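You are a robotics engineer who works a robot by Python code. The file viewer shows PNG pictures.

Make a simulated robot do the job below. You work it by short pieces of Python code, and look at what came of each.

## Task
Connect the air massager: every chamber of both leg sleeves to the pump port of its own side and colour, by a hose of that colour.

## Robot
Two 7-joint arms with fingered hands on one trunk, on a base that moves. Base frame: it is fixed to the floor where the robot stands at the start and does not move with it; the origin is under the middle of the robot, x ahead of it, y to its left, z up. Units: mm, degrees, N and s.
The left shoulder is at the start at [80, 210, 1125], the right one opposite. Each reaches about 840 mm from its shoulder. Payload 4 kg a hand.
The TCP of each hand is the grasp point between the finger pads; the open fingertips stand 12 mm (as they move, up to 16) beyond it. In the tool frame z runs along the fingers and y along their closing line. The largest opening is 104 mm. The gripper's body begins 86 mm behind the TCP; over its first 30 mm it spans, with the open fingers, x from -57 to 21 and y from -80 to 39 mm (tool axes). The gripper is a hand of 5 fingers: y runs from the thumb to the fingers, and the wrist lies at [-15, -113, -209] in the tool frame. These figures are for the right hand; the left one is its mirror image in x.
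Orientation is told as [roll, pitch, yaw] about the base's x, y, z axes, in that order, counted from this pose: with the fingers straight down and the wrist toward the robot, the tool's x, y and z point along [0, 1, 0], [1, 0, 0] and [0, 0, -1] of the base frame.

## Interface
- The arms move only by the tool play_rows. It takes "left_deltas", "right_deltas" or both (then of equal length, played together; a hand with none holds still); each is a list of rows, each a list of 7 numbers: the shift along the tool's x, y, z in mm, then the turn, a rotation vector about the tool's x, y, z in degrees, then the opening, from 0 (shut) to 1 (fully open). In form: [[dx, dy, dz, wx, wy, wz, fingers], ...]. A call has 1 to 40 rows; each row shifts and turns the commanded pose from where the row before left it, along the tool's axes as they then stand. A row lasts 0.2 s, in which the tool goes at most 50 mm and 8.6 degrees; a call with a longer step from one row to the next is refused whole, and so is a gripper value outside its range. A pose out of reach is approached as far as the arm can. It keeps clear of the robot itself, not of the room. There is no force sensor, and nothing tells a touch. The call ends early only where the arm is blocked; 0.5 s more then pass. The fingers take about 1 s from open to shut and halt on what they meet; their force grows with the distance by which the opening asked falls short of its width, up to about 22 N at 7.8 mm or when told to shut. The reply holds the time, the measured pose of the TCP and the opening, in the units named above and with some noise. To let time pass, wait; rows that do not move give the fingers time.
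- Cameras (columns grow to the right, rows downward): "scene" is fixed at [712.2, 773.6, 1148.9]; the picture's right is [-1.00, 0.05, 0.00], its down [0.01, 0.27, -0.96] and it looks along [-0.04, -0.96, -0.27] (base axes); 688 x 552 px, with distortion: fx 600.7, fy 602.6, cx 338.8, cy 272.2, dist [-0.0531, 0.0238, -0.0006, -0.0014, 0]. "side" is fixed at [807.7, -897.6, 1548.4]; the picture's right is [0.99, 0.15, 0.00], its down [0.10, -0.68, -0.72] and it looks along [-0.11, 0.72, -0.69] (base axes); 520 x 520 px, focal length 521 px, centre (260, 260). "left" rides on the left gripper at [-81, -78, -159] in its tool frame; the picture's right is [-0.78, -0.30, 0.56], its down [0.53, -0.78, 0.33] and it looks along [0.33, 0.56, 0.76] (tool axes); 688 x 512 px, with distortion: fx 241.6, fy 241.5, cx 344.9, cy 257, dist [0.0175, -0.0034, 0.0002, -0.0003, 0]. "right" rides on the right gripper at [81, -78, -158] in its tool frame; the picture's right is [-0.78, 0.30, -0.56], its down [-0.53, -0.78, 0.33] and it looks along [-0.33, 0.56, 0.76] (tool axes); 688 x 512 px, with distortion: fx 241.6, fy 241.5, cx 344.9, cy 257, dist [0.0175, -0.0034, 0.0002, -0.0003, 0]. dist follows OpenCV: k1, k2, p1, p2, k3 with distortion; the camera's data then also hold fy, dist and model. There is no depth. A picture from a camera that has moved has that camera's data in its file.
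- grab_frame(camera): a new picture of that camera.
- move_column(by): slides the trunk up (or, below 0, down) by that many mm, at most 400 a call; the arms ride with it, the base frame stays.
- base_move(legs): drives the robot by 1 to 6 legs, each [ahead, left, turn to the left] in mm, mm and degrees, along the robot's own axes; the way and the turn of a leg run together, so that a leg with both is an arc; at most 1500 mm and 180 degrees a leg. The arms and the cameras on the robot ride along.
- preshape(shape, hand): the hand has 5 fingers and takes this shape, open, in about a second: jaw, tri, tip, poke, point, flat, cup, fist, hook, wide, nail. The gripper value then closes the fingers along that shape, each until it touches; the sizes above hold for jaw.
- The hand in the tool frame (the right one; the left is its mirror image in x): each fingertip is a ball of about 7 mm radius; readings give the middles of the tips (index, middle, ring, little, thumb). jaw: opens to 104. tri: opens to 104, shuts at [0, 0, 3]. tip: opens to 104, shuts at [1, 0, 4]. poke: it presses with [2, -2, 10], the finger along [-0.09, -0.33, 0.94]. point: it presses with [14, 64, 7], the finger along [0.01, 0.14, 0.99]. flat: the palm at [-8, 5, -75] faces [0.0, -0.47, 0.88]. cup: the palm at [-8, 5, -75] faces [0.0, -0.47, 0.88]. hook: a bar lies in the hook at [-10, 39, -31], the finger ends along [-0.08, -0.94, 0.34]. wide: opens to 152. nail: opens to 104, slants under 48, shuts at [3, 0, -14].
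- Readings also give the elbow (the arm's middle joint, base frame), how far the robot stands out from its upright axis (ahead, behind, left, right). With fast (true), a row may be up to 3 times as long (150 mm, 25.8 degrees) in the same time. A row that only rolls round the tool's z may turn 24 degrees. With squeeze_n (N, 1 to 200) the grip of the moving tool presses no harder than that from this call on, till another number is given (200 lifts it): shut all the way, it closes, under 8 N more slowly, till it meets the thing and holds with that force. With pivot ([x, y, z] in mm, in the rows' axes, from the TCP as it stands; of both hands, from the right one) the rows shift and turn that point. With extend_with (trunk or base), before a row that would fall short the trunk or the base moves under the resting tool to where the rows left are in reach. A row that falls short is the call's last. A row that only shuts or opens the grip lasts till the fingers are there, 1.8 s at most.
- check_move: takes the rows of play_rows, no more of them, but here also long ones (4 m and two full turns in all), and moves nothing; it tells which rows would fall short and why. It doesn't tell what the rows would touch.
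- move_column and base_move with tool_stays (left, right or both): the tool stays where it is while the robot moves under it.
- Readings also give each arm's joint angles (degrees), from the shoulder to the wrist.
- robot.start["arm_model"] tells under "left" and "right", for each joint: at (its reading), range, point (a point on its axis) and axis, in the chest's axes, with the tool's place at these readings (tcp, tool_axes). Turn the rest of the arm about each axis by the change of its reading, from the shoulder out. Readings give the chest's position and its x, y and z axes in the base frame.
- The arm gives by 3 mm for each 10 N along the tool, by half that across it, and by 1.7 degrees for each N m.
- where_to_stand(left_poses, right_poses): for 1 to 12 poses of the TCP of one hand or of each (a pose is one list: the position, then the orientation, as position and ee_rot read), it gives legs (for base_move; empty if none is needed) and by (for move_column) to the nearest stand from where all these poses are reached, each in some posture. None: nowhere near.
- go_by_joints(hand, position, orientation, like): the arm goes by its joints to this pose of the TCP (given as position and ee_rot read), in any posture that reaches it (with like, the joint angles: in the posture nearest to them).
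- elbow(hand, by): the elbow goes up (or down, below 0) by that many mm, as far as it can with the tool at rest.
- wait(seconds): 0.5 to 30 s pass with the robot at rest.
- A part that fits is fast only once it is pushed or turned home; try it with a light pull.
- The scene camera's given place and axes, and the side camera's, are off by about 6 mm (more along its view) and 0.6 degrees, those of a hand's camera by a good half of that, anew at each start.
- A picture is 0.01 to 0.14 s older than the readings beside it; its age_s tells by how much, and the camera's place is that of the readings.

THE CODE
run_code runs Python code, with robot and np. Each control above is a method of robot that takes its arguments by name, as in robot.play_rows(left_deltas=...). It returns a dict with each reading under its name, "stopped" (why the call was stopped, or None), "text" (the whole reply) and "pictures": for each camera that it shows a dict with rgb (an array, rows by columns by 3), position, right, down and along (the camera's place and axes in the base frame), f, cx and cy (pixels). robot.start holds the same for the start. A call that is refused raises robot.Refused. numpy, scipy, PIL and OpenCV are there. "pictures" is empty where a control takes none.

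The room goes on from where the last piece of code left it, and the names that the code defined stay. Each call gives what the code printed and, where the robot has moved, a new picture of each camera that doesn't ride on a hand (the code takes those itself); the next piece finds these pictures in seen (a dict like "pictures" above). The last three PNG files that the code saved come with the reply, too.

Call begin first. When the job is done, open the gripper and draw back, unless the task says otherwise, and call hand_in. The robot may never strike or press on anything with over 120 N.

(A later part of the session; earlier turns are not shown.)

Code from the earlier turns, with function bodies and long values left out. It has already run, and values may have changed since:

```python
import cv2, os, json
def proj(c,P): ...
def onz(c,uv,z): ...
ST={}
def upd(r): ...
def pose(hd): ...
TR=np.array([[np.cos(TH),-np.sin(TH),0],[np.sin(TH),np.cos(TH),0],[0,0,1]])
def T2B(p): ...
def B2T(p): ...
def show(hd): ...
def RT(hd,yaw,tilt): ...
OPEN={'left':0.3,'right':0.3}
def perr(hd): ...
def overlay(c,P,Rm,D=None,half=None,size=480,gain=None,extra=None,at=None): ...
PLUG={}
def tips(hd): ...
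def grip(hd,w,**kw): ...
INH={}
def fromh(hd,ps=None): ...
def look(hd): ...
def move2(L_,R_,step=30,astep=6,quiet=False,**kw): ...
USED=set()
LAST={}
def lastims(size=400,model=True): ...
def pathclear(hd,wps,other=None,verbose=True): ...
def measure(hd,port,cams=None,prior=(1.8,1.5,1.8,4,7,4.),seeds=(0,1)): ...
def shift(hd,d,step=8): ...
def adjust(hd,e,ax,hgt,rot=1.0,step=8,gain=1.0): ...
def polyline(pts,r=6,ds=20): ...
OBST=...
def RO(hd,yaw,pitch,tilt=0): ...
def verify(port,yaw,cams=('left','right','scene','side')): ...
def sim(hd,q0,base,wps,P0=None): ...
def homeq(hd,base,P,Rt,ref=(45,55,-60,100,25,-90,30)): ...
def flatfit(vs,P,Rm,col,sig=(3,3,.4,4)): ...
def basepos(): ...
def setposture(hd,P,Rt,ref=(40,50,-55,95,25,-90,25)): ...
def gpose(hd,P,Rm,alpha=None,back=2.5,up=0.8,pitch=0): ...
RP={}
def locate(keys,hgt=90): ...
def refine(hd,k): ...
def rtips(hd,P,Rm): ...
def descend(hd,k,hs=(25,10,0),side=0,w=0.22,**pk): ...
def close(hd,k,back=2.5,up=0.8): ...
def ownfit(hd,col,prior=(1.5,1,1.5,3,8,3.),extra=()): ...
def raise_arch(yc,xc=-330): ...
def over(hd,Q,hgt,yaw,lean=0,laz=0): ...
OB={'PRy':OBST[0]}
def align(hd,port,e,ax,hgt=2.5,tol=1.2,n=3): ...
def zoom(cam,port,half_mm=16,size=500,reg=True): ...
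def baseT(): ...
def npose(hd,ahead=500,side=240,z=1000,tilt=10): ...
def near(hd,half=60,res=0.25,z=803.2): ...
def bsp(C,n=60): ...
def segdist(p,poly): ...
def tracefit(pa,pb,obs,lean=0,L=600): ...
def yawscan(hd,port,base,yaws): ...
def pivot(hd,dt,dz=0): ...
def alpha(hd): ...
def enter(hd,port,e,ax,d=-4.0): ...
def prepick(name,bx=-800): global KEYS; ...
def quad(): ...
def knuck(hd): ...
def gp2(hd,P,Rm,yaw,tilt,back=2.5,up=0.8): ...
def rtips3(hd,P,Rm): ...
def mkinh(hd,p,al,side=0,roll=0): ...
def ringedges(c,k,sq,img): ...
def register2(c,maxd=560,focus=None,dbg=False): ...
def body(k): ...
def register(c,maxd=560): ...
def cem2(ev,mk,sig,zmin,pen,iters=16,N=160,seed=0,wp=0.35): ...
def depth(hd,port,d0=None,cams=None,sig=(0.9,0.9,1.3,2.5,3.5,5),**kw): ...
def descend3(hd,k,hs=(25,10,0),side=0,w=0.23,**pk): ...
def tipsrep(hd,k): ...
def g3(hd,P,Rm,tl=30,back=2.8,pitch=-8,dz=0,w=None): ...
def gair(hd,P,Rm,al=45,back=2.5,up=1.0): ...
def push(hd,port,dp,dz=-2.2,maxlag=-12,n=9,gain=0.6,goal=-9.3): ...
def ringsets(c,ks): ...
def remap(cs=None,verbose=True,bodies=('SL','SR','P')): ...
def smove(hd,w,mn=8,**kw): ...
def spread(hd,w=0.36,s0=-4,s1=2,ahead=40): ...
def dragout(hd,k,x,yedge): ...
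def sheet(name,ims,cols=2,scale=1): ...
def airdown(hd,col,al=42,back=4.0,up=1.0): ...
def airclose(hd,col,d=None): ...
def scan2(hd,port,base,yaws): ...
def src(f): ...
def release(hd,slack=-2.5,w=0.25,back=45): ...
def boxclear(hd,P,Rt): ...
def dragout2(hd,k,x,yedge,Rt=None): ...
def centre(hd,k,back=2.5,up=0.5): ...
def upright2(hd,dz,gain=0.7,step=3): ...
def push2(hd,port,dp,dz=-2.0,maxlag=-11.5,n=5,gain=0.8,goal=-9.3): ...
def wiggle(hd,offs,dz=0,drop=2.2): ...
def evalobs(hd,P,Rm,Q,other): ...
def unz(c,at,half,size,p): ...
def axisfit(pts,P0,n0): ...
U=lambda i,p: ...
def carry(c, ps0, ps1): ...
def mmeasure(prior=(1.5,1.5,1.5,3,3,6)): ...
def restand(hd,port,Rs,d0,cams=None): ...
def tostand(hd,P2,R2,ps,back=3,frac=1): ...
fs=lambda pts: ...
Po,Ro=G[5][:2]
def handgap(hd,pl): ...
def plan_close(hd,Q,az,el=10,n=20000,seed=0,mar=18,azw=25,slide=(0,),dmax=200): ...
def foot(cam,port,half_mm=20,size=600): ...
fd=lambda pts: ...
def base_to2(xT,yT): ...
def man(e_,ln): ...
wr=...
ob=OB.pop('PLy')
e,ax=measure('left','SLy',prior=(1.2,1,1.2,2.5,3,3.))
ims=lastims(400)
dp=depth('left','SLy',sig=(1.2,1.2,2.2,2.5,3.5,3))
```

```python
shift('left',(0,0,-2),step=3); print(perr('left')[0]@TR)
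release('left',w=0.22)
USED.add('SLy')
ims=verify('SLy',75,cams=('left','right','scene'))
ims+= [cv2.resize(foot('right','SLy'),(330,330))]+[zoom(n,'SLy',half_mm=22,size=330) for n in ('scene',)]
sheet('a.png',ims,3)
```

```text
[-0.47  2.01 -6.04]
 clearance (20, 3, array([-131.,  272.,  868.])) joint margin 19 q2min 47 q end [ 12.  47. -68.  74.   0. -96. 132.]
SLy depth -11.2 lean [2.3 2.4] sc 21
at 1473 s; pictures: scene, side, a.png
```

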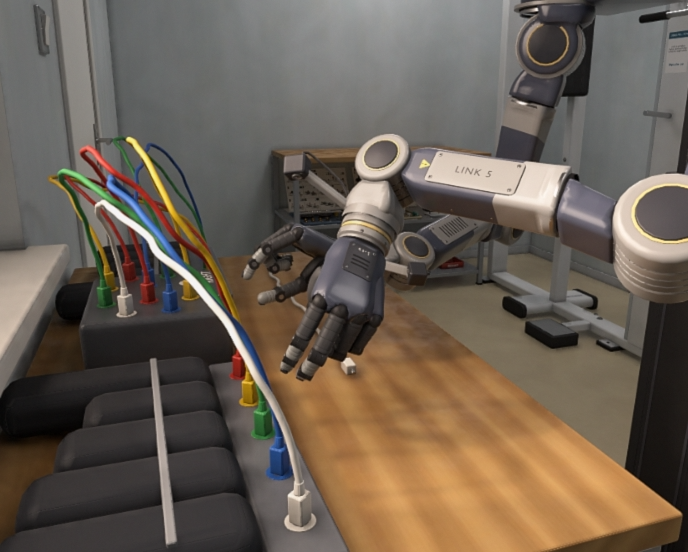

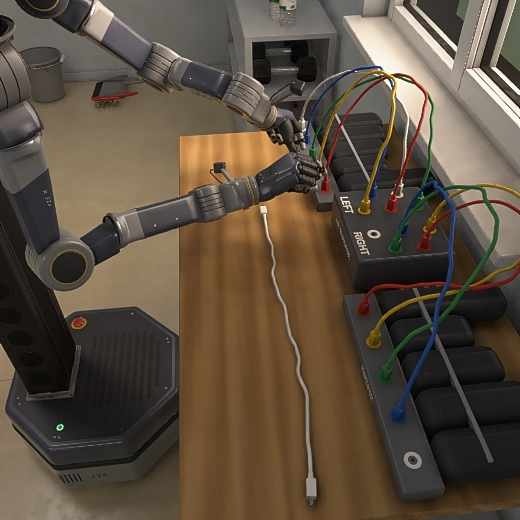

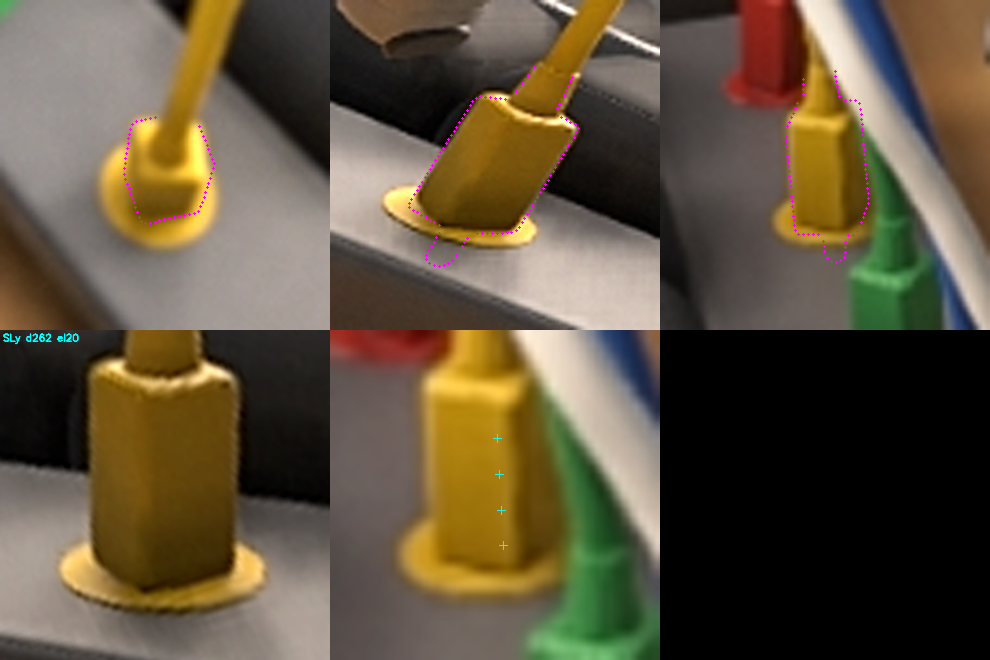

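```python
OB['PLy']=ob; OBST[:]=list(OB.values())
smove('left',[(T2B((-210,350,960)),RT('left',35,-10)),npose('left',ahead=480,side=260,z=1010)])
upd(robot.preshape(shape='tip',hand='left')); OPEN['left']=1; grip('left',0.22)
wb=[(Po+TR@np.array([-15,-10,0]),Ro),wr[0],(T2B((-205,0,990)),RT('right',-10,-42)),npose('right',ahead=480)]
for i in (1,2,3,4): pathclear('right',wb[:i])
```

```text
clearance (36, 0, array([-157.,  288.,  894.])) joint margin 19 q2min 47 q end [ 62.  67. -79. 115.  40. -89.  39.]
 clearance (47, 1, array([-132.,   87.,  924.])) joint margin 47 q2min 16 q end [ 60.  18. -85.  81.  60.  20. -38.]
 clearance (47, 1, array([-132.,   87.,  924.])) joint margin 43 q2min 4 q end [ 48.   5. -48. 102.  30. -30.  -3.]
 clearance (47, 1, array([-132.,   87.,  924.])) joint margin 41 q2min 4 q end [ 47.  27. -40. 102.  46. -74.  29.]
 clearance (47, 1, array([-132.,   87.,  924.])) joint margin 14 q2min 4 q end [  48.   43.  -58.  115.   19. -101.   21.]
at 1480 s; pictures: scene, side
```

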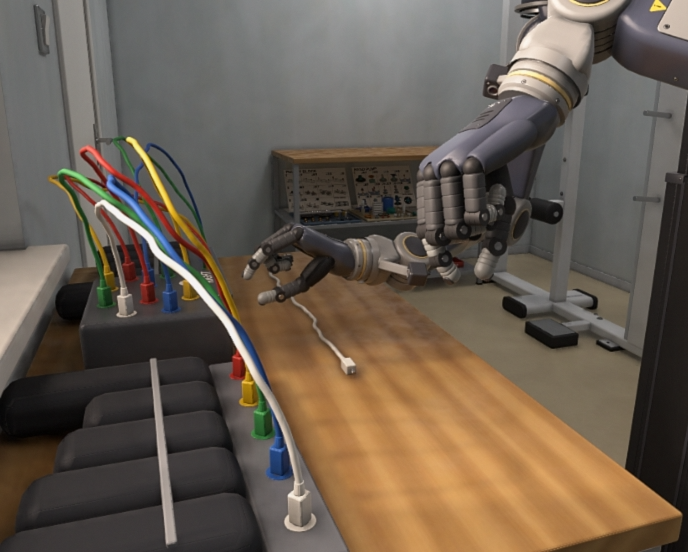

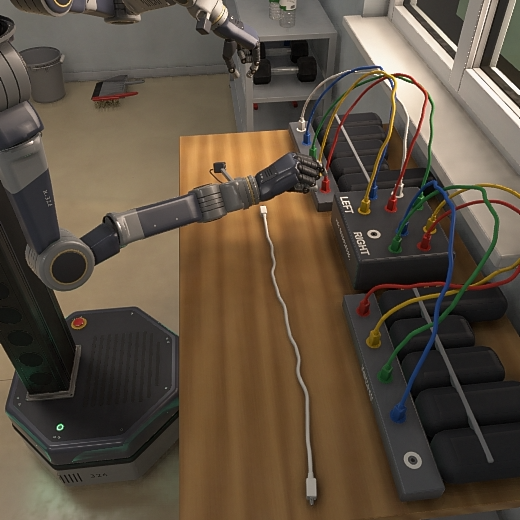

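```python
smove('right',wb,step=22,astep=5); show('right')
upd(robot.elbow(hand='left',by=-70)); show('left')
sc_=look('scene'); sd_=look('side')
obs=[(sc_,[(183,265),(165,215),(140,170),(128,140),(150,160),(180,200),(205,245),(230,305)]),(sd_,[(370,190),(385,150),(394,110),(388,80),(370,72),(345,90),(325,125)])]
X=tracefit('PLy','SLy',obs,lean=15); OB['PLy']=polyline(X,r=7); OBST[:]=list(OB.values())
INH['left']=mkinh('left',(0.5,0,4.5),47); INH['right']=mkinh('right',(-1.2,-0.5,5.5),47)
scan2('left','PRw',(-738,-190),[30,40,50,60,70,80,90])
scan2('right','SRw',(-738,-190),[-70,-60,-50,-40,-30])
ims=[]
for c in (sc_,sd_):
    im=c['rgb'].copy()
    for k in OB:
        for p in proj(c,T2B(OB[k][0])): cv2.circle(im,(int(p[0]),int(p[1])),1,(255,0,255),-1)
    ims.append(im)
sheet('a.png',[ims[0][100:450,20:370],ims[1][50:400,170:520]],2,2)
```

```text
clearance (47, 1, array([-132.,   87.,  924.])) joint margin 14 q2min 4 q end [  48.   43.  -58.  115.   19. -101.   21.]
right T [-263.81  -68.08 1000.5 ] rpy [-9.9 -0.2 14.6] w 22.7 q [  45.   40.  -55.  116.   16. -102.   18.] elb [-547. -185. 1000.]
left T [-260.46  428.62 1011.4 ] rpy [10.   0.  14.9] w 23.5 q [ 57.  54. -67. 115.  31. -97.  29.] elb [-546.  588. 1053.]
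cost 9.7 [[-51.0, 36.0, 912.0], [-23.0, 60.0, 1012.0], [3.0, 105.0, 1086.0], [7.0, 146.0, 1107.0], [-5.0, 195.0, 1097.0], [-30.0, 251.0, 1074.0], [-65.0, 276.0, 999.0], [-97.0, 262.0, 885.0]]
  PRw 30 hose -6 (PLy,4) box 6 (5) ik err 0.0 margin 67 [ 19.  34. -28.  69.  22. -45.  50.]
  PRw 40 hose -3 (PLy,4) box 6 (5) ik err 0.0 margin 68 [ 13.  31. -24.  72.   4. -47.  67.]
  PRw 50 hose 4 (PLy,4) box 8 (5) ik err 0.0 margin 64 [  6.  30. -19.  73. -12. -51.  83.]
  PRw 60 hose 12 (PLy,4) box 11 (4) ik err 0.0 margin 59 [ -2.  31. -13.  71. -25. -56.  97.]
  PRw 70 hose 16 (PLy,3) box 11 (4) ik err 0.0 margin 53 [-11.  33.  -6.  67. -37. -62. 109.]
  PRw 80 hose 21 (PLy,3) box 12 (4) ik err 0.0 margin 47 [-19.  37.   2.  61. -47. -68. 119.]
  PRw 90 hose 23 (PRg,1) box 13 (4) ik err 0.0 margin 42 [-25.  42.   9.  53. -57. -73. 129.]
  SRw -70 hose 36 (PRb,1) box 12 (4) ik err 0.0 margin 66 [ 11.  18. -12.  77. -28. -49.  97.]
  SRw -60 hose 38 (PRb,1) box 12 (4) ik err 0.0 margin 69 [ 20.  18. -18.  78. -13. -43.  80.]
  SRw -50 hose 41 (PRb,1) box 7 (3) ik err 0.0 margin 71 [ 28.  19. -22.  76.   6. -40.  59.]
  SRw -40 hose 43 (PRb,1) box 0 (3) ik err 0.0 margin 71 [ 34.  22. -25.  73.  24. -41.  38.]
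  SRw -30 hose 46 (PRb,1) box -7 (3) ik err 0.0 margin 66 [ 38.  27. -28.  68.  41. -44.  20.]
at 1487 s; pictures: scene, side, a.png
```

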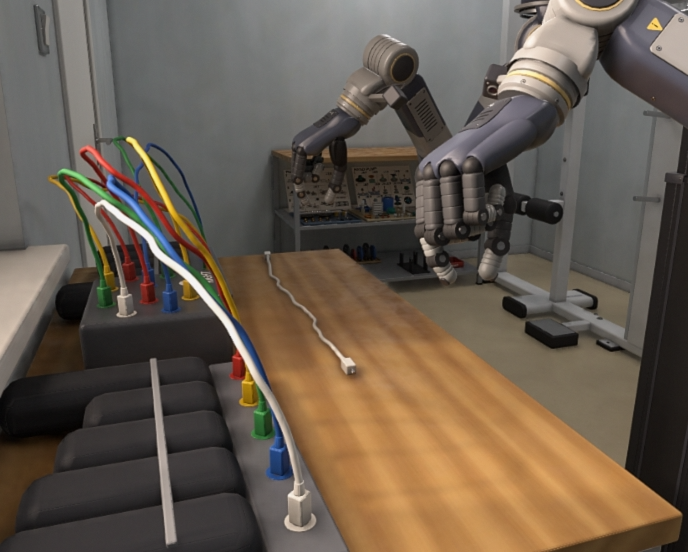

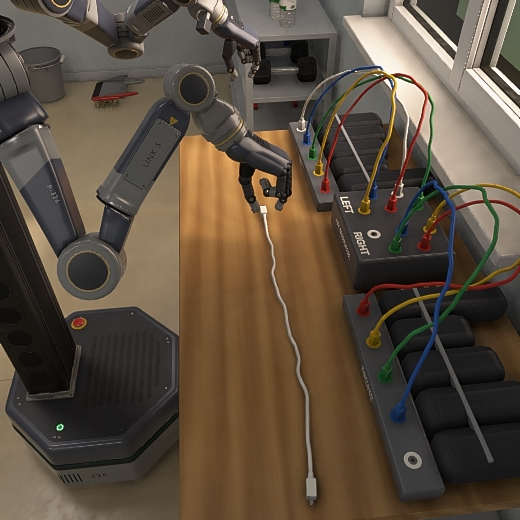

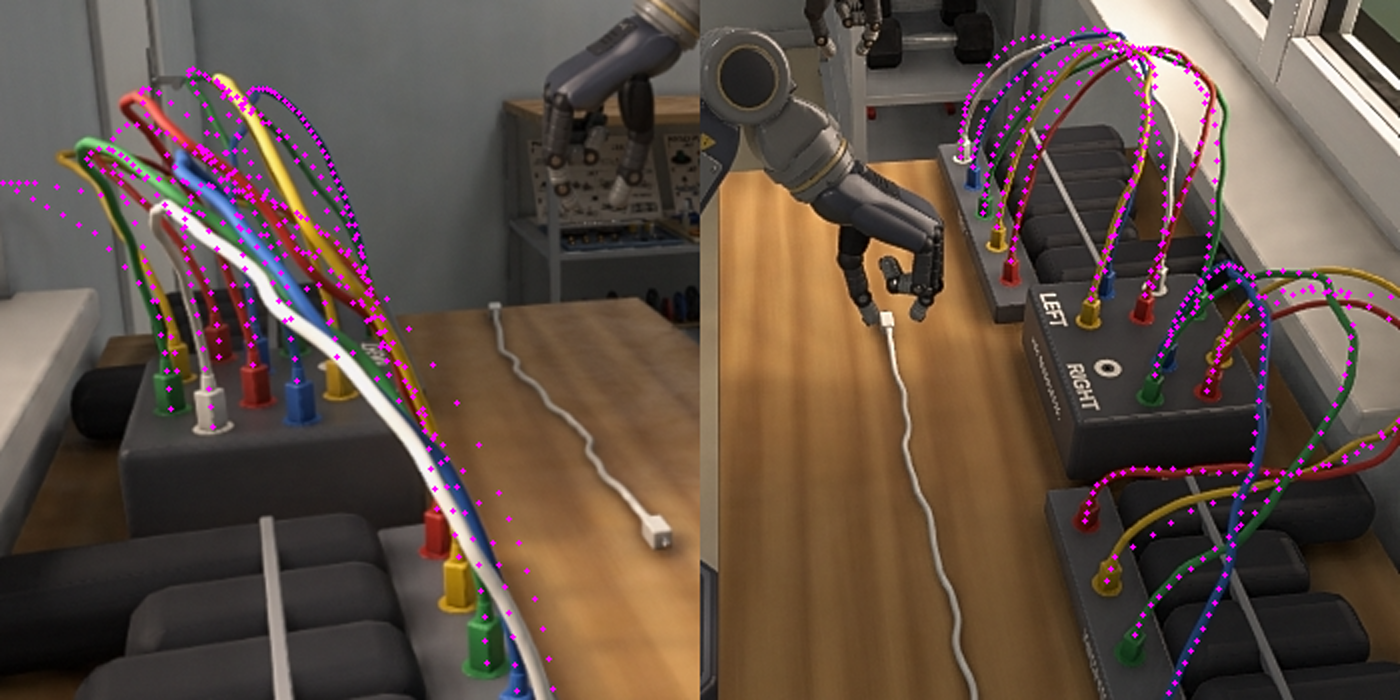

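```python
cs=[sc_,sd_]
for k,pp in (('w1L',((348,366),(264,210))),('w1R',((268,254),(311,487)))):
    P0=onz(cs[1],pp[1],807.); P0=np.array(P0).ravel()
    P,Rm=flatfit(cs,P0,PLUG[k][1],'w',sig=(3,3,.3,5)); print(k,B2T(PLUG[k][0]).round(),B2T(P).round(),(Rm[:,2]@TR).round(2),'%.0f'%LAST['score']); PLUG[k]=(P,Rm)
move2(npose('left',ahead=450),npose('right',ahead=450),quiet=True)
base_to2(-775,-165)
KEYS={'left':'w1L','right':'w1R'}
for hd,k in KEYS.items():
    P,Rt=gpose(hd,*PLUG[k],alpha=25); P2,R2=gpose(hd,*PLUG[k]); pathclear(hd,[(P+[0,0,90],Rt),(P2+[0,0,25],R2)])
ims=locate(KEYS)
sheet('a.png',ims+[cv2.resize(near(h_),(400,400)) for h_ in ('left','right')],2)
```

```text
w1L [-245.  155.  807.] [-244.  155.  807.] [0.06 1.   0.  ] 12
w1R [-247. -479.  807.] [-251. -477.  807.] [-0.14 -0.99  0.  ] 15
[-772.09 -163.22    0.  ] [245.6, -406.8, 14.6]
 clearance (16, 0, array([-245.,  150.,  835.])) joint margin 19 q2min 43 q end [ 50.  43. -99.  84. -16. -81.  33.]
 clearance (16, 0, array([-250., -471.,  835.])) joint margin 14 q2min 33 q end [ 38.  33. -77.  78. -27. -87.  29.]
w1L [-244.7  157.4  807.2] moved [-0.3  2.   0. ] dir 89.2 sc 8
w1R [-250.9 -476.9  807. ] moved [ 0.3 -0.3 -0. ] dir -97.8 sc 10
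at 1493 s; pictures: scene, side, a.png
```

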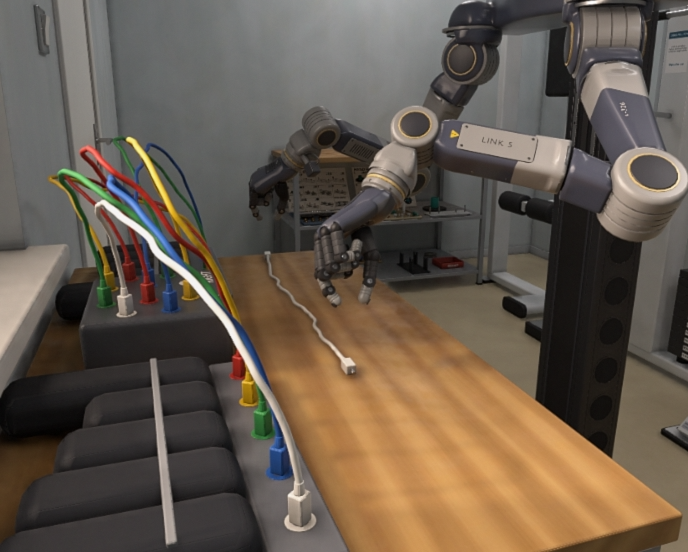

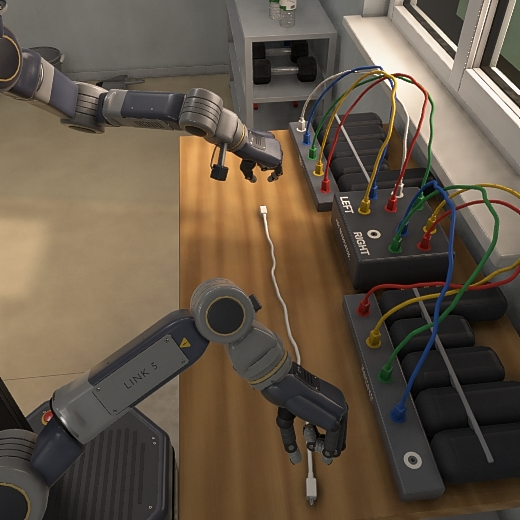

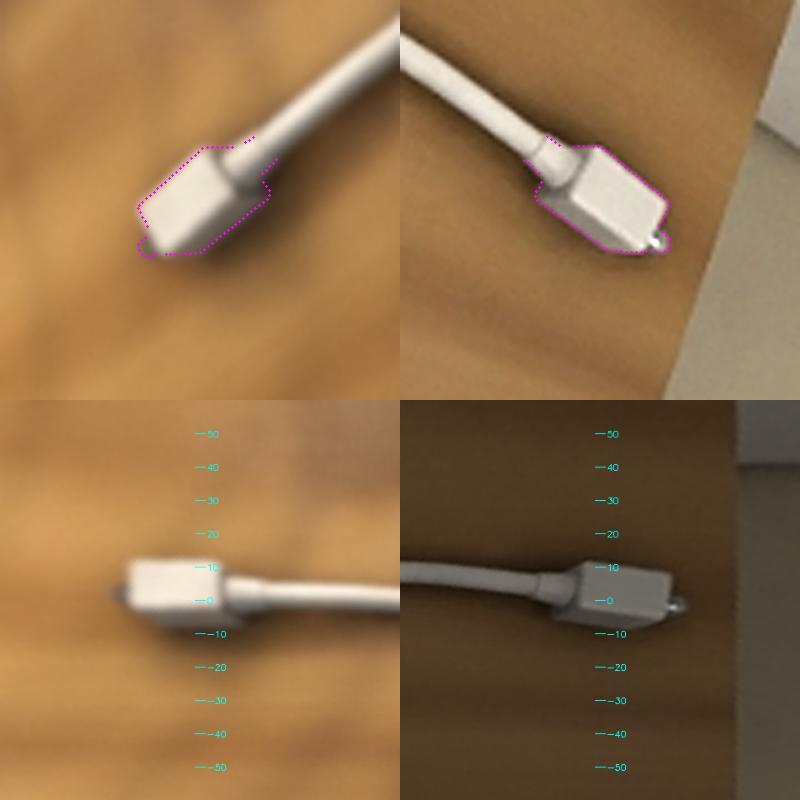

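```python
ims=[descend('left','w1L',w=0.24),descend('right','w1R',w=0.24)]
sheet('a.png',ims,2)
```

```text
w1L tips (along,side,up) [[-2.4, 21.0, -0.2], [-2.4, -17.7, 1.2]] sc -1 q [ 48.  42. -99.  80. -18. -80.  37.]
w1R tips (along,side,up) [[-1.2, 20.2, 2.8], [-1.5, -19.1, 3.6]] sc -8 q [ 38.  32. -78.  74. -28. -84.  32.]
at 1501 s; pictures: scene, side, a.png
```

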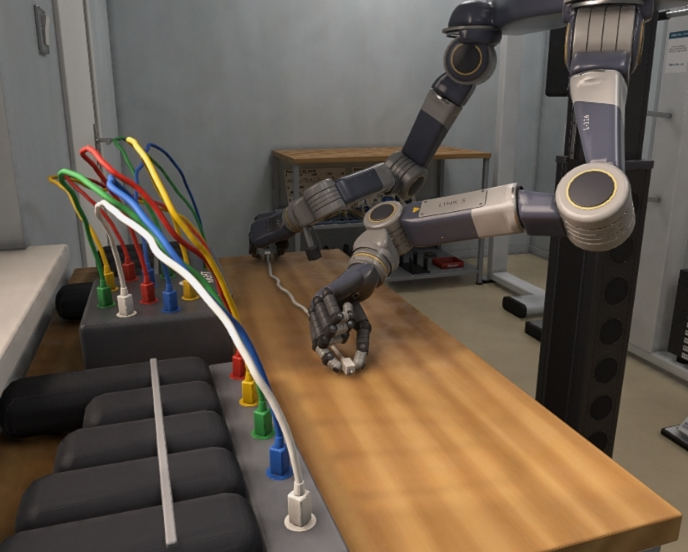

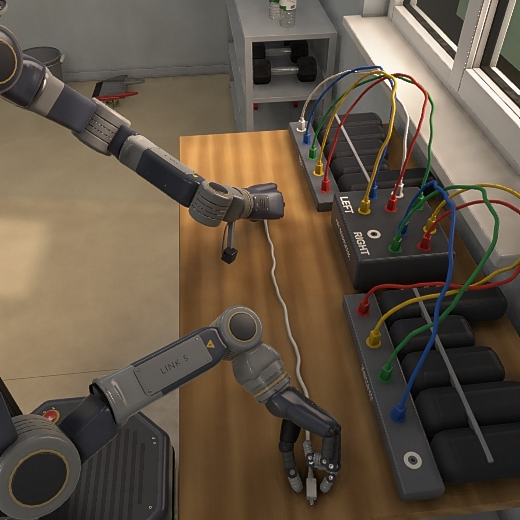

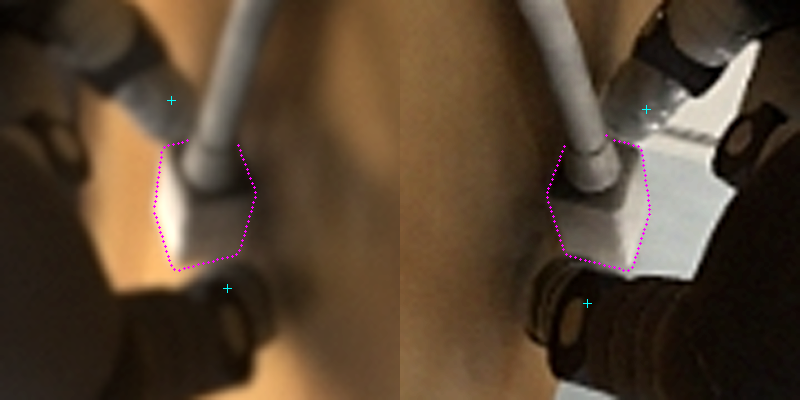

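```python
ims=[centre('right','w1R',up=0.3)]
close('left','w1L',up=0.3)
close('right','w1R',up=1.5)
ims+=ownfit('left','w')+ownfit('right','w')
sheet('a.png',[cv2.resize(i,(400,400)) for i in ims],3)
```

```text
w1R tips [[-2.1, 22.1, 1.1], [-2.0, -17.4, 2.4]] sc -7 [1.  1.5 0.1]
w1L w 14.6 [-0.5, 13.1, 3.0] [-2.2, -11.0, 1.9]
w1R w 15.6 [1.7, 11.2, 3.7] [-3.3, -12.1, 1.2]
left inh [1.  0.5 4.7] al 48 side 0 lean [ -1. -87.] sc 1 w 13.7
right inh [-2.3 -1.2  5.3] al 61 side 1 lean [ 7. 77.] sc -6 w 15.6
at 1507 s; pictures: scene, side, a.png
```

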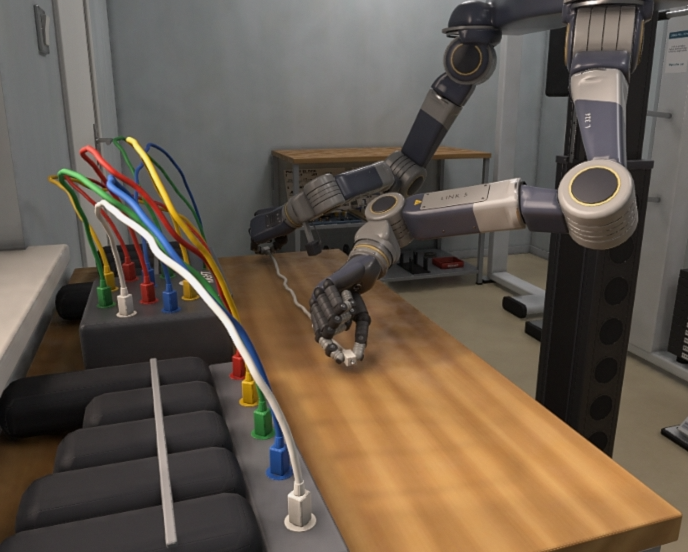

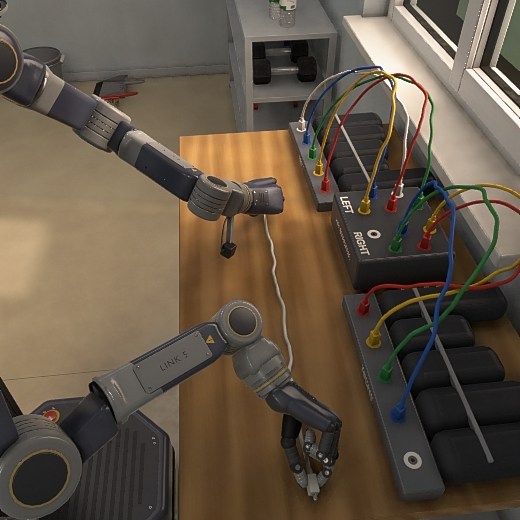

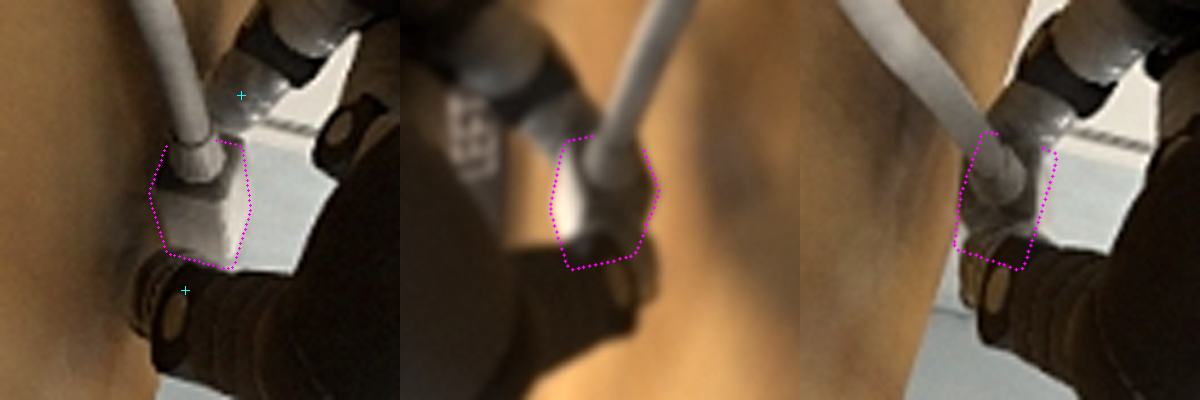

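```python
import inspect
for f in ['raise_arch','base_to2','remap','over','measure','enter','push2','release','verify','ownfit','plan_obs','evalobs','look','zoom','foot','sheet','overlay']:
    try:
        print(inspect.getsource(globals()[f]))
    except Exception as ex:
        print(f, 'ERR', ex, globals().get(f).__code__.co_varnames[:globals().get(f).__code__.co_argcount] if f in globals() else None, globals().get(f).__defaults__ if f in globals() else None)
show()
```

```text
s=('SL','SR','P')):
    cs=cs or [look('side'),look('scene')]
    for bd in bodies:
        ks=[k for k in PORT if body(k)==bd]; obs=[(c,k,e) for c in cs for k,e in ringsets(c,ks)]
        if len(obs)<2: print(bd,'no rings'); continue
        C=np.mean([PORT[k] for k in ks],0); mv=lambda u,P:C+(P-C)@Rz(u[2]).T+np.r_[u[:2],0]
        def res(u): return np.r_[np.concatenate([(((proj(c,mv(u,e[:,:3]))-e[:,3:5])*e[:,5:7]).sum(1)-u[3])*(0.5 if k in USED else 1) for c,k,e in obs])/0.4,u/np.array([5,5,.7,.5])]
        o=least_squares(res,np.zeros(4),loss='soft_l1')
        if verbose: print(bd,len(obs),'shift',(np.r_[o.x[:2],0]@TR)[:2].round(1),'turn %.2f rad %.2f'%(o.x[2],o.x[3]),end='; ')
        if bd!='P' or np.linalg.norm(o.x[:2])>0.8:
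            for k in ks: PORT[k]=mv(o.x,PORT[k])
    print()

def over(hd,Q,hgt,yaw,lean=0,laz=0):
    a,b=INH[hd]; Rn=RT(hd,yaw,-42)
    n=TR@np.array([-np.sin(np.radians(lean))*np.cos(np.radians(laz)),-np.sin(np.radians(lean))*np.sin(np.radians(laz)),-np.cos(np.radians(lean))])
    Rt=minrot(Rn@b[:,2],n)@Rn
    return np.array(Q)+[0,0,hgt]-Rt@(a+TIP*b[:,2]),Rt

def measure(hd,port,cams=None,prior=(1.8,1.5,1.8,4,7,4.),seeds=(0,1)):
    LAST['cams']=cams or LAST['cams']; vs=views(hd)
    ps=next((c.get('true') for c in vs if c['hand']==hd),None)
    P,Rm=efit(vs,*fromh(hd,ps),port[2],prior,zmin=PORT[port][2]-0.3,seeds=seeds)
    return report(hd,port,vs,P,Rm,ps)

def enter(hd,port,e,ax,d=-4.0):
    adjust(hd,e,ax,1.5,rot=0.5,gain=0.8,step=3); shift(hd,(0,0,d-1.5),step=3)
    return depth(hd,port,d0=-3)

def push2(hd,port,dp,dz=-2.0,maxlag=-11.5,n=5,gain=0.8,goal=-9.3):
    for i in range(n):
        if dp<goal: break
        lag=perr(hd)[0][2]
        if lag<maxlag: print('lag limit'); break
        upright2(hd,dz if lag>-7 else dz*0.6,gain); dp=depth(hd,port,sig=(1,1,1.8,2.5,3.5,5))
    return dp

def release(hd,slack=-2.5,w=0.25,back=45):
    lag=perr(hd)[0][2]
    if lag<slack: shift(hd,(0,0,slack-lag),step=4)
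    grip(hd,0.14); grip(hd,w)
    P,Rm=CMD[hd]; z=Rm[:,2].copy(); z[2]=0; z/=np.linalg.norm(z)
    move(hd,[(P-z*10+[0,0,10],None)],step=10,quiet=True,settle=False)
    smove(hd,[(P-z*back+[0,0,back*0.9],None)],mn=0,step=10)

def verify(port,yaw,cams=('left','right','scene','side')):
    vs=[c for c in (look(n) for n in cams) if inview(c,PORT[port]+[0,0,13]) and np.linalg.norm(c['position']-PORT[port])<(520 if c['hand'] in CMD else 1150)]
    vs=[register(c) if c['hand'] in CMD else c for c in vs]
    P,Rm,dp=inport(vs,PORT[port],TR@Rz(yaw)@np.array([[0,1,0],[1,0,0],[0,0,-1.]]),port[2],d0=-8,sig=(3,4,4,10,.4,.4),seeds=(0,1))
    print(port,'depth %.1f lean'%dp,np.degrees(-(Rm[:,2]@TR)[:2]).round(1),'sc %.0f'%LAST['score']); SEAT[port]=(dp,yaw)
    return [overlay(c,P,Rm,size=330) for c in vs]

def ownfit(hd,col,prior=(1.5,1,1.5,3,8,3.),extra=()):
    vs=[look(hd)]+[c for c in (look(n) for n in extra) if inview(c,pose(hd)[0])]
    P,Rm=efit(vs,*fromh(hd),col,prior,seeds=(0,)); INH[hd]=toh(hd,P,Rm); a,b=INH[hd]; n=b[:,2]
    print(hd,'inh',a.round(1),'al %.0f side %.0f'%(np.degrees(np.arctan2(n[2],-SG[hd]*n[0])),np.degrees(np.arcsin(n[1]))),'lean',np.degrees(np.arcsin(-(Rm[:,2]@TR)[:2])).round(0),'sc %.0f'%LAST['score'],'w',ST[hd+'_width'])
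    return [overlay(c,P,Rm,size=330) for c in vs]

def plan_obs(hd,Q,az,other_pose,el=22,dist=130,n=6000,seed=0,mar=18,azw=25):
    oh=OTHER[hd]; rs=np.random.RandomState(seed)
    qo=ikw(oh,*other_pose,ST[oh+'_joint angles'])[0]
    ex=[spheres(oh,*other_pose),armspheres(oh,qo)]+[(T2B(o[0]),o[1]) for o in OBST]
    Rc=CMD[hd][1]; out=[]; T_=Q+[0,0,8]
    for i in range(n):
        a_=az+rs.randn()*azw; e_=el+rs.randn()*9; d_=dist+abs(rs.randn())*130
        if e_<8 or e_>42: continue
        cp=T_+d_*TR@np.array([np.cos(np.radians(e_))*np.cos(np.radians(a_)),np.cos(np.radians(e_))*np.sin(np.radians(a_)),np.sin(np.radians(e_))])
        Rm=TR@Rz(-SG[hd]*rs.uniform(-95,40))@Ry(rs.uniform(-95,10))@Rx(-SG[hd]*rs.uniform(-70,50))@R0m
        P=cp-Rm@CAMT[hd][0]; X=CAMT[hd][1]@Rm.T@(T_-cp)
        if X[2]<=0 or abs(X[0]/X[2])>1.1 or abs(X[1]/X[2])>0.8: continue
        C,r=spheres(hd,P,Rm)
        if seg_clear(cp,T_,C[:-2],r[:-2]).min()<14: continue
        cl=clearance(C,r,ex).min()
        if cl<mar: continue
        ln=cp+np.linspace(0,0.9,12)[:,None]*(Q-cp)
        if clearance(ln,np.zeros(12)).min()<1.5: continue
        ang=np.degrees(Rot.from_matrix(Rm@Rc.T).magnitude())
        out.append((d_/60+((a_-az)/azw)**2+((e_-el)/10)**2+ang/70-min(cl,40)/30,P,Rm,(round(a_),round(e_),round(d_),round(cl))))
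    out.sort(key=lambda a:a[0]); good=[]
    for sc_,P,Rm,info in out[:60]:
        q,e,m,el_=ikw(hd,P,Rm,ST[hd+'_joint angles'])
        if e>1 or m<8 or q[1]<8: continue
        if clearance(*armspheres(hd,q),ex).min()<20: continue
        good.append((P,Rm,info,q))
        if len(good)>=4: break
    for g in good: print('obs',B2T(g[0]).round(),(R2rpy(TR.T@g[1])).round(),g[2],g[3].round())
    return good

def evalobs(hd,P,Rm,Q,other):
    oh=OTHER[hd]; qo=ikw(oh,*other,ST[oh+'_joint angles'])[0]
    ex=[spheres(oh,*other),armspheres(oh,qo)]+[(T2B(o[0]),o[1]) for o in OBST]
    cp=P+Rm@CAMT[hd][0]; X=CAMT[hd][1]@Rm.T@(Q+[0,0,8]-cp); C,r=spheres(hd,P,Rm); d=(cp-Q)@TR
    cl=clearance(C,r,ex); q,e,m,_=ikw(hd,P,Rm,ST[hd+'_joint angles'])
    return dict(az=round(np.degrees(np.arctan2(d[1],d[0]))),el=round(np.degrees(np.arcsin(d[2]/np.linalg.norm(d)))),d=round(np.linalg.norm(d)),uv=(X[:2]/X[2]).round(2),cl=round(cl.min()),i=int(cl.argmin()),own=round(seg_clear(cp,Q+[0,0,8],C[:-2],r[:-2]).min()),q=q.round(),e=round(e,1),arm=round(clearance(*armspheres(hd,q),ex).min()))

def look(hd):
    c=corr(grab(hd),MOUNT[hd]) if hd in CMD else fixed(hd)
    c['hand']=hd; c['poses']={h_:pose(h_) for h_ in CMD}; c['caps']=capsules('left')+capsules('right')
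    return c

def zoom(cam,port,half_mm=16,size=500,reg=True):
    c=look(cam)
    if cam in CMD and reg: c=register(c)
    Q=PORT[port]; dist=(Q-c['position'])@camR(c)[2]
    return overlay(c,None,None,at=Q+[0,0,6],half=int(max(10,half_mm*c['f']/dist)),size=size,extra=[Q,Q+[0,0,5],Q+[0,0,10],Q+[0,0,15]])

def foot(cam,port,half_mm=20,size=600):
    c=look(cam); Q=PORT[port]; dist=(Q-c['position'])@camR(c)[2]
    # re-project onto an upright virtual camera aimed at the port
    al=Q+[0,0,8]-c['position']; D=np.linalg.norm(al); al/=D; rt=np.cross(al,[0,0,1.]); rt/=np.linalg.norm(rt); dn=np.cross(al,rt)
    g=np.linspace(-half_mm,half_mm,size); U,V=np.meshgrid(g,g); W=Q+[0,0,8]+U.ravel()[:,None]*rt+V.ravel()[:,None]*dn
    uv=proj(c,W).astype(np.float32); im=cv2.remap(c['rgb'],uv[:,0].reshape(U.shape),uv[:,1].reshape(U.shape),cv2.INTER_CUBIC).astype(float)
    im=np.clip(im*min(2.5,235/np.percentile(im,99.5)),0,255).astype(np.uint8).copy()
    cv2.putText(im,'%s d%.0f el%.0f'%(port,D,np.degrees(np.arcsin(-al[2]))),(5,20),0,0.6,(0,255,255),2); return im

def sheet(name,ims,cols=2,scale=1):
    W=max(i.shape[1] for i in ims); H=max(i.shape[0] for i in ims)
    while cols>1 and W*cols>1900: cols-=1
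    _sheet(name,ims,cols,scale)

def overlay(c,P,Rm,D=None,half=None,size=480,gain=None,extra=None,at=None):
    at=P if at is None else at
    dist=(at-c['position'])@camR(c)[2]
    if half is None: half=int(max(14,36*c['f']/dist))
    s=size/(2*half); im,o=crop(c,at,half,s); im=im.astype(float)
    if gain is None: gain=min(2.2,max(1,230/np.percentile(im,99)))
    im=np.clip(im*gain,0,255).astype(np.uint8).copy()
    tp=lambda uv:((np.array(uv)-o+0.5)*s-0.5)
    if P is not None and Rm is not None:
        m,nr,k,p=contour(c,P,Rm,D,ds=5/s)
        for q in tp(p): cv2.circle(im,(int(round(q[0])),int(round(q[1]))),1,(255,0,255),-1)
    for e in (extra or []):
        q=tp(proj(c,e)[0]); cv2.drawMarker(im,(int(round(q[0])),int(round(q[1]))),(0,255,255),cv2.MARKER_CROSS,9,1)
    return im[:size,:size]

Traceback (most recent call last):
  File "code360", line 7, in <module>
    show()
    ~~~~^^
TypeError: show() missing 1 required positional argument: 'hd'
at 1507 s; pictures: none, as the robot has not moved
```

```python
show('left'); show('right')
ims=ownfit('right','w',extra=('side','scene'))
sheet('a.png',ims,cols=3)
sheet('b.png',[look('right')['rgb'],look('left')['rgb'],look('side')['rgb'],look('scene')['rgb']],cols=2)
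```

```text
left T [-245.24  153.25  822.3 ] rpy [50.  -0.1 13.7] w 13.7 q [ 49.  43. -99.  82. -17. -82.  36.] elb [-573.  214. 1019.]
right T [-248.82 -469.63  819.5 ] rpy [-50.1   0.2   6.7] w 15.6 q [ 38.  32. -78.  76. -28. -85.  30.] elb [-585. -484.  979.]
right inh [-3.  -0.6  5.4] al 51 side 8 lean [ 0. 89.] sc -3 w 15.6
at 1507 s; pictures: a.png, b.png
```

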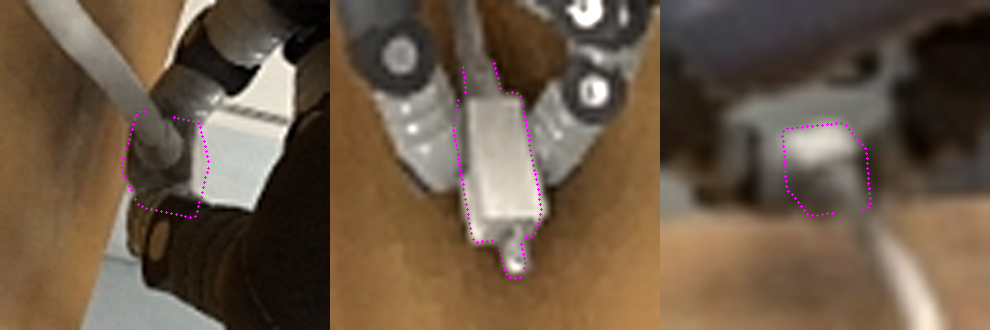

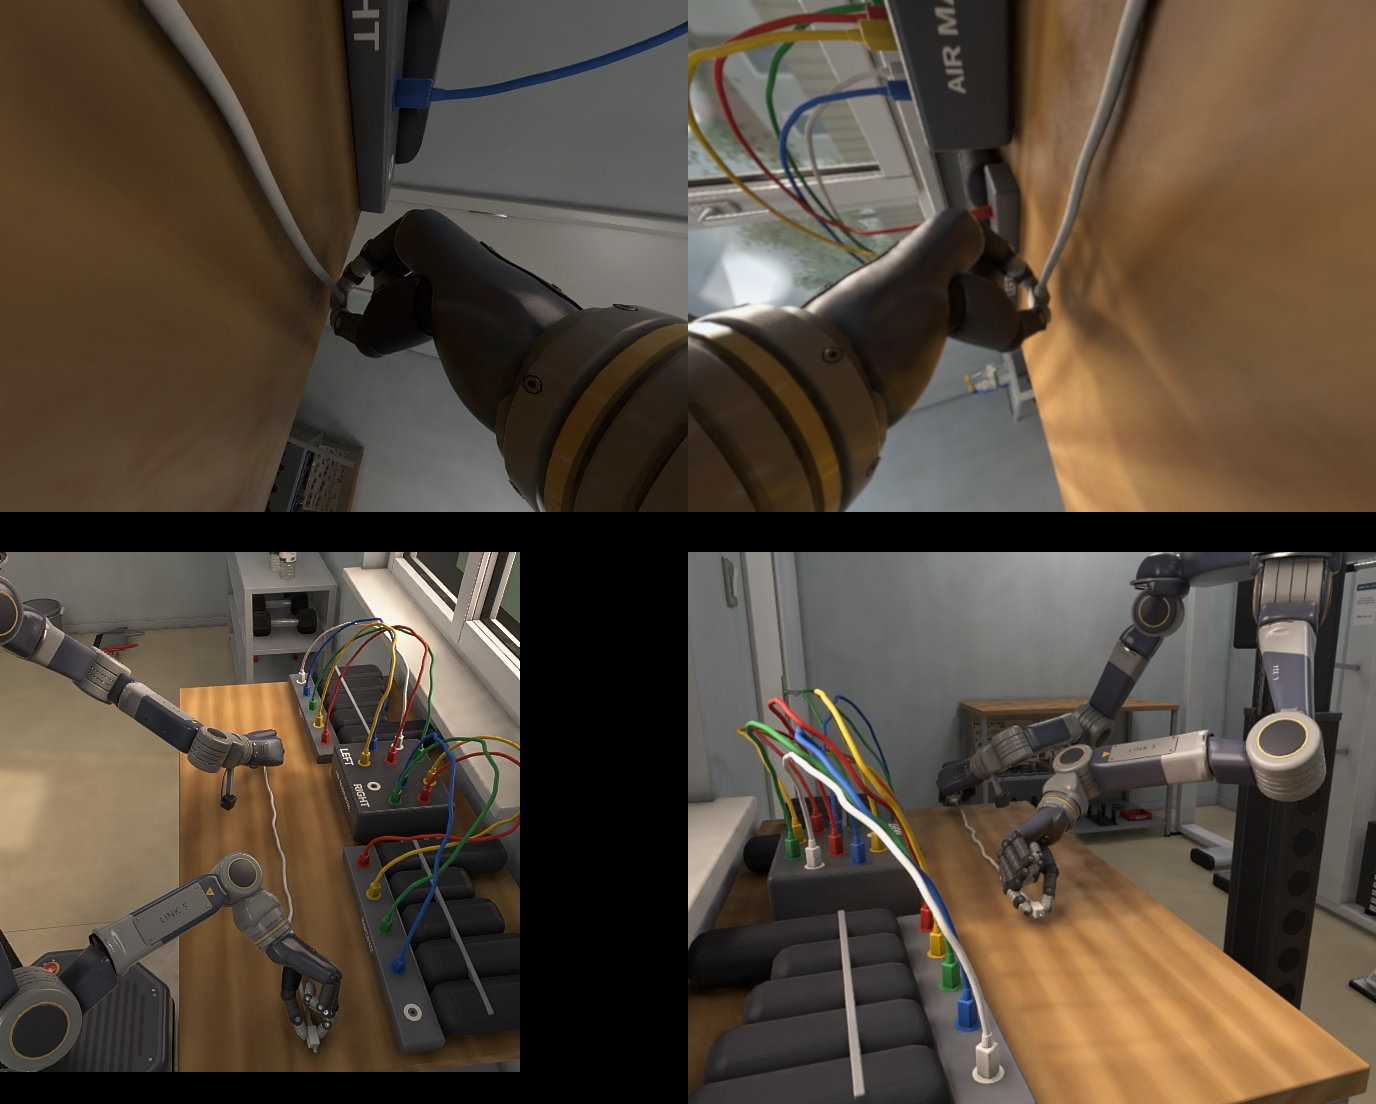

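```python
P,Rm=fromh('right')
ims=[overlay(look(n),None,None,at=P,size=600,half=h) for n,h in (('right',50),('side',35))]
P2,R2=fromh('left')
ims+=[overlay(look('left'),None,None,at=P2,size=600,half=50),overlay(look('scene'),None,None,at=P2,size=600,half=35)]
sheet('a.png',ims,cols=2)
print(INH['right'][1].round(2), INH['left'][1].round(2)); print(ST['right_fingertips'],ST['left_fingertips'])
print((Rm.T@TR).round(2))
```

```text
[[ 0.78  0.11 -0.62]
 [-0.03  0.99  0.13]
 [ 0.63 -0.08  0.77]] [[ 0.74 -0.01  0.68]
 [ 0.01  1.    0.01]
 [-0.68  0.    0.74]]
[[1.7, 11.2, 3.7], [-8.2, -2.1, -58.8], [-25.1, -5.5, -66.2], [-36.8, -4.8, -70.4], [-3.3, -12.1, 1.2]] [[-0.5, 13.1, 3.0], [7.9, -2.1, -58.9], [25.2, -4.0, -65.5], [36.9, -5.6, -70.8], [0.2, -11.4, 2.0]]
[[-0.03  0.02 -1.  ]
 [ 1.   -0.   -0.03]
 [-0.01 -1.   -0.02]]
at 1507 s; pictures: a.png
```

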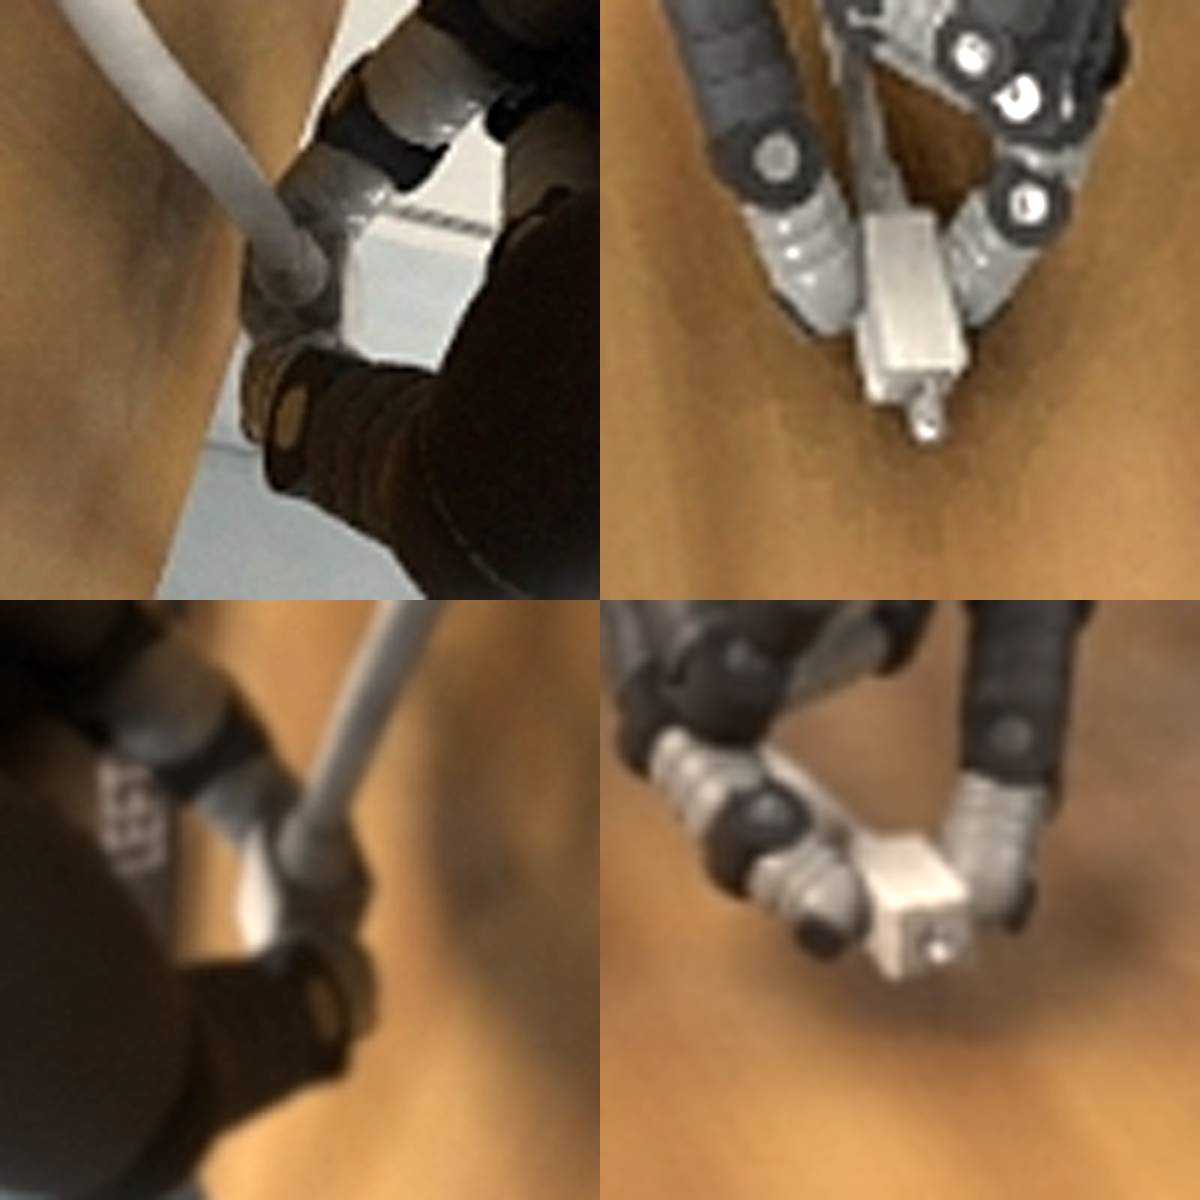

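```python
P,Rm=fromh('right'); print(B2T(P).round(1), B2T(RP['right'][0]).round(1), (RP['right'][1].T@TR).round(2))
shift('right',(0,0,-(P[2]-RP['right'][0][2])+0.5),step=4)
print(perr('right')[0].round(1), ST['right_fingertips'][0],ST['right_fingertips'][4])
grip('right',0.16); grip('right',0.22)
c,P2,R2=refine('right','w1'); print(rtips('right',P2,R2).round(1).tolist(),LAST['score']); LAST['right']=(P2,R2)
sheet('a.png',[overlay(c,P2,R2,size=500,half=45,extra=list(tips('right')[[0,4]])),overlay(look('side'),P2,R2,size=500,half=35)])
```

```text
[-250.3 -475.6  818.4] [-250.9 -476.9  807. ] [[ 0.    0.    1.  ]
 [-0.99  0.13  0.  ]
 [-0.13 -0.99  0.  ]]
[ 2.  -1.   2.9] [1.0, 11.3, 3.3] [-4.9, -12.5, 1.2]
[[-4.1, 17.8, -0.0], [-3.5, -19.0, 2.1]] -6.78634309830814
at 1510 s; pictures: scene, side, a.png
```

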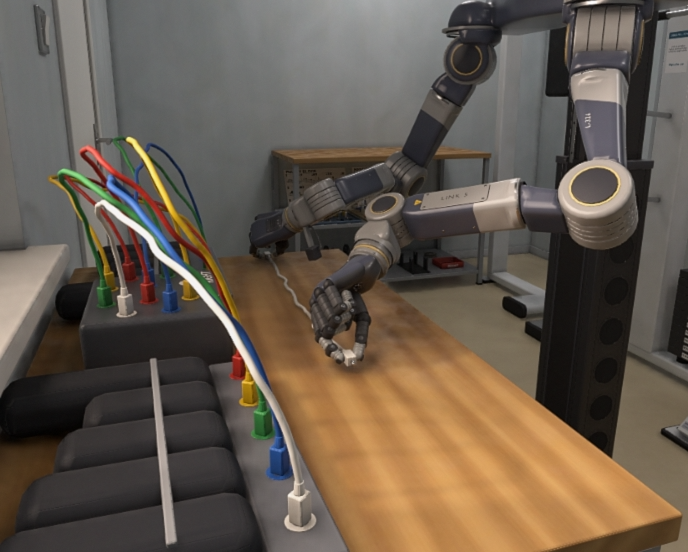

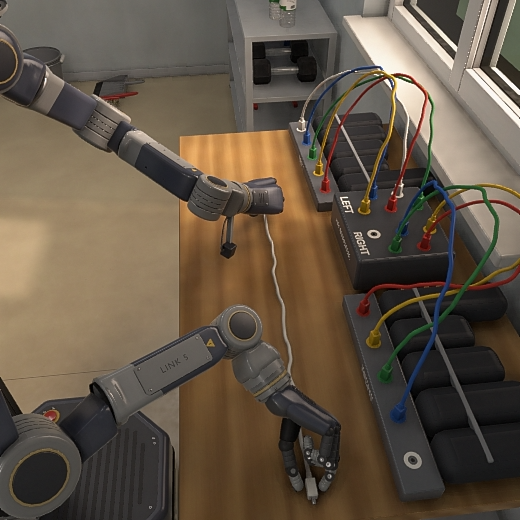

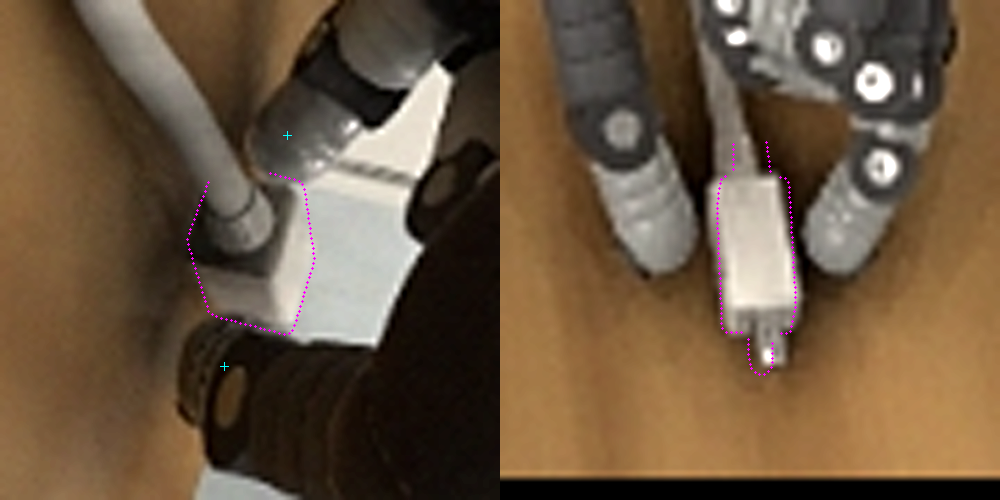

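```python
vs=[look('right'),look('side')]
P3,R3=flatfit(vs,P2,R2,'w',sig=(2,2,5,.5)); print(B2T(P3).round(1),(R3[:,2]@TR).round(3),LAST['score'],rtips('right',P3,R3).round(1).tolist())
print((pose('right')[1].T@TR).round(3), perr('right'))
sheet('a.png',[overlay(vs[0],P3,R3,size=500,half=45,extra=list(tips('right')[[0,4]])),overlay(vs[1],P3,R3,size=500,half=35,extra=list(tips('right')[[0,4]]))])
```

```text
[-250.7 -475.9  806.8] [-0.13 -0.99  0.  ] -1.208913967249666 [[-3.2, 18.3, 0.0], [-2.8, -18.5, 2.2]]
[[ 0.09  0.64 -0.77]
 [ 0.99 -0.14 -0.  ]
 [-0.1  -0.76 -0.64]] (array([ 2.04, -0.82,  2.87]), array([ 0.11, -0.09,  0.04]))
at 1510 s; pictures: a.png
```

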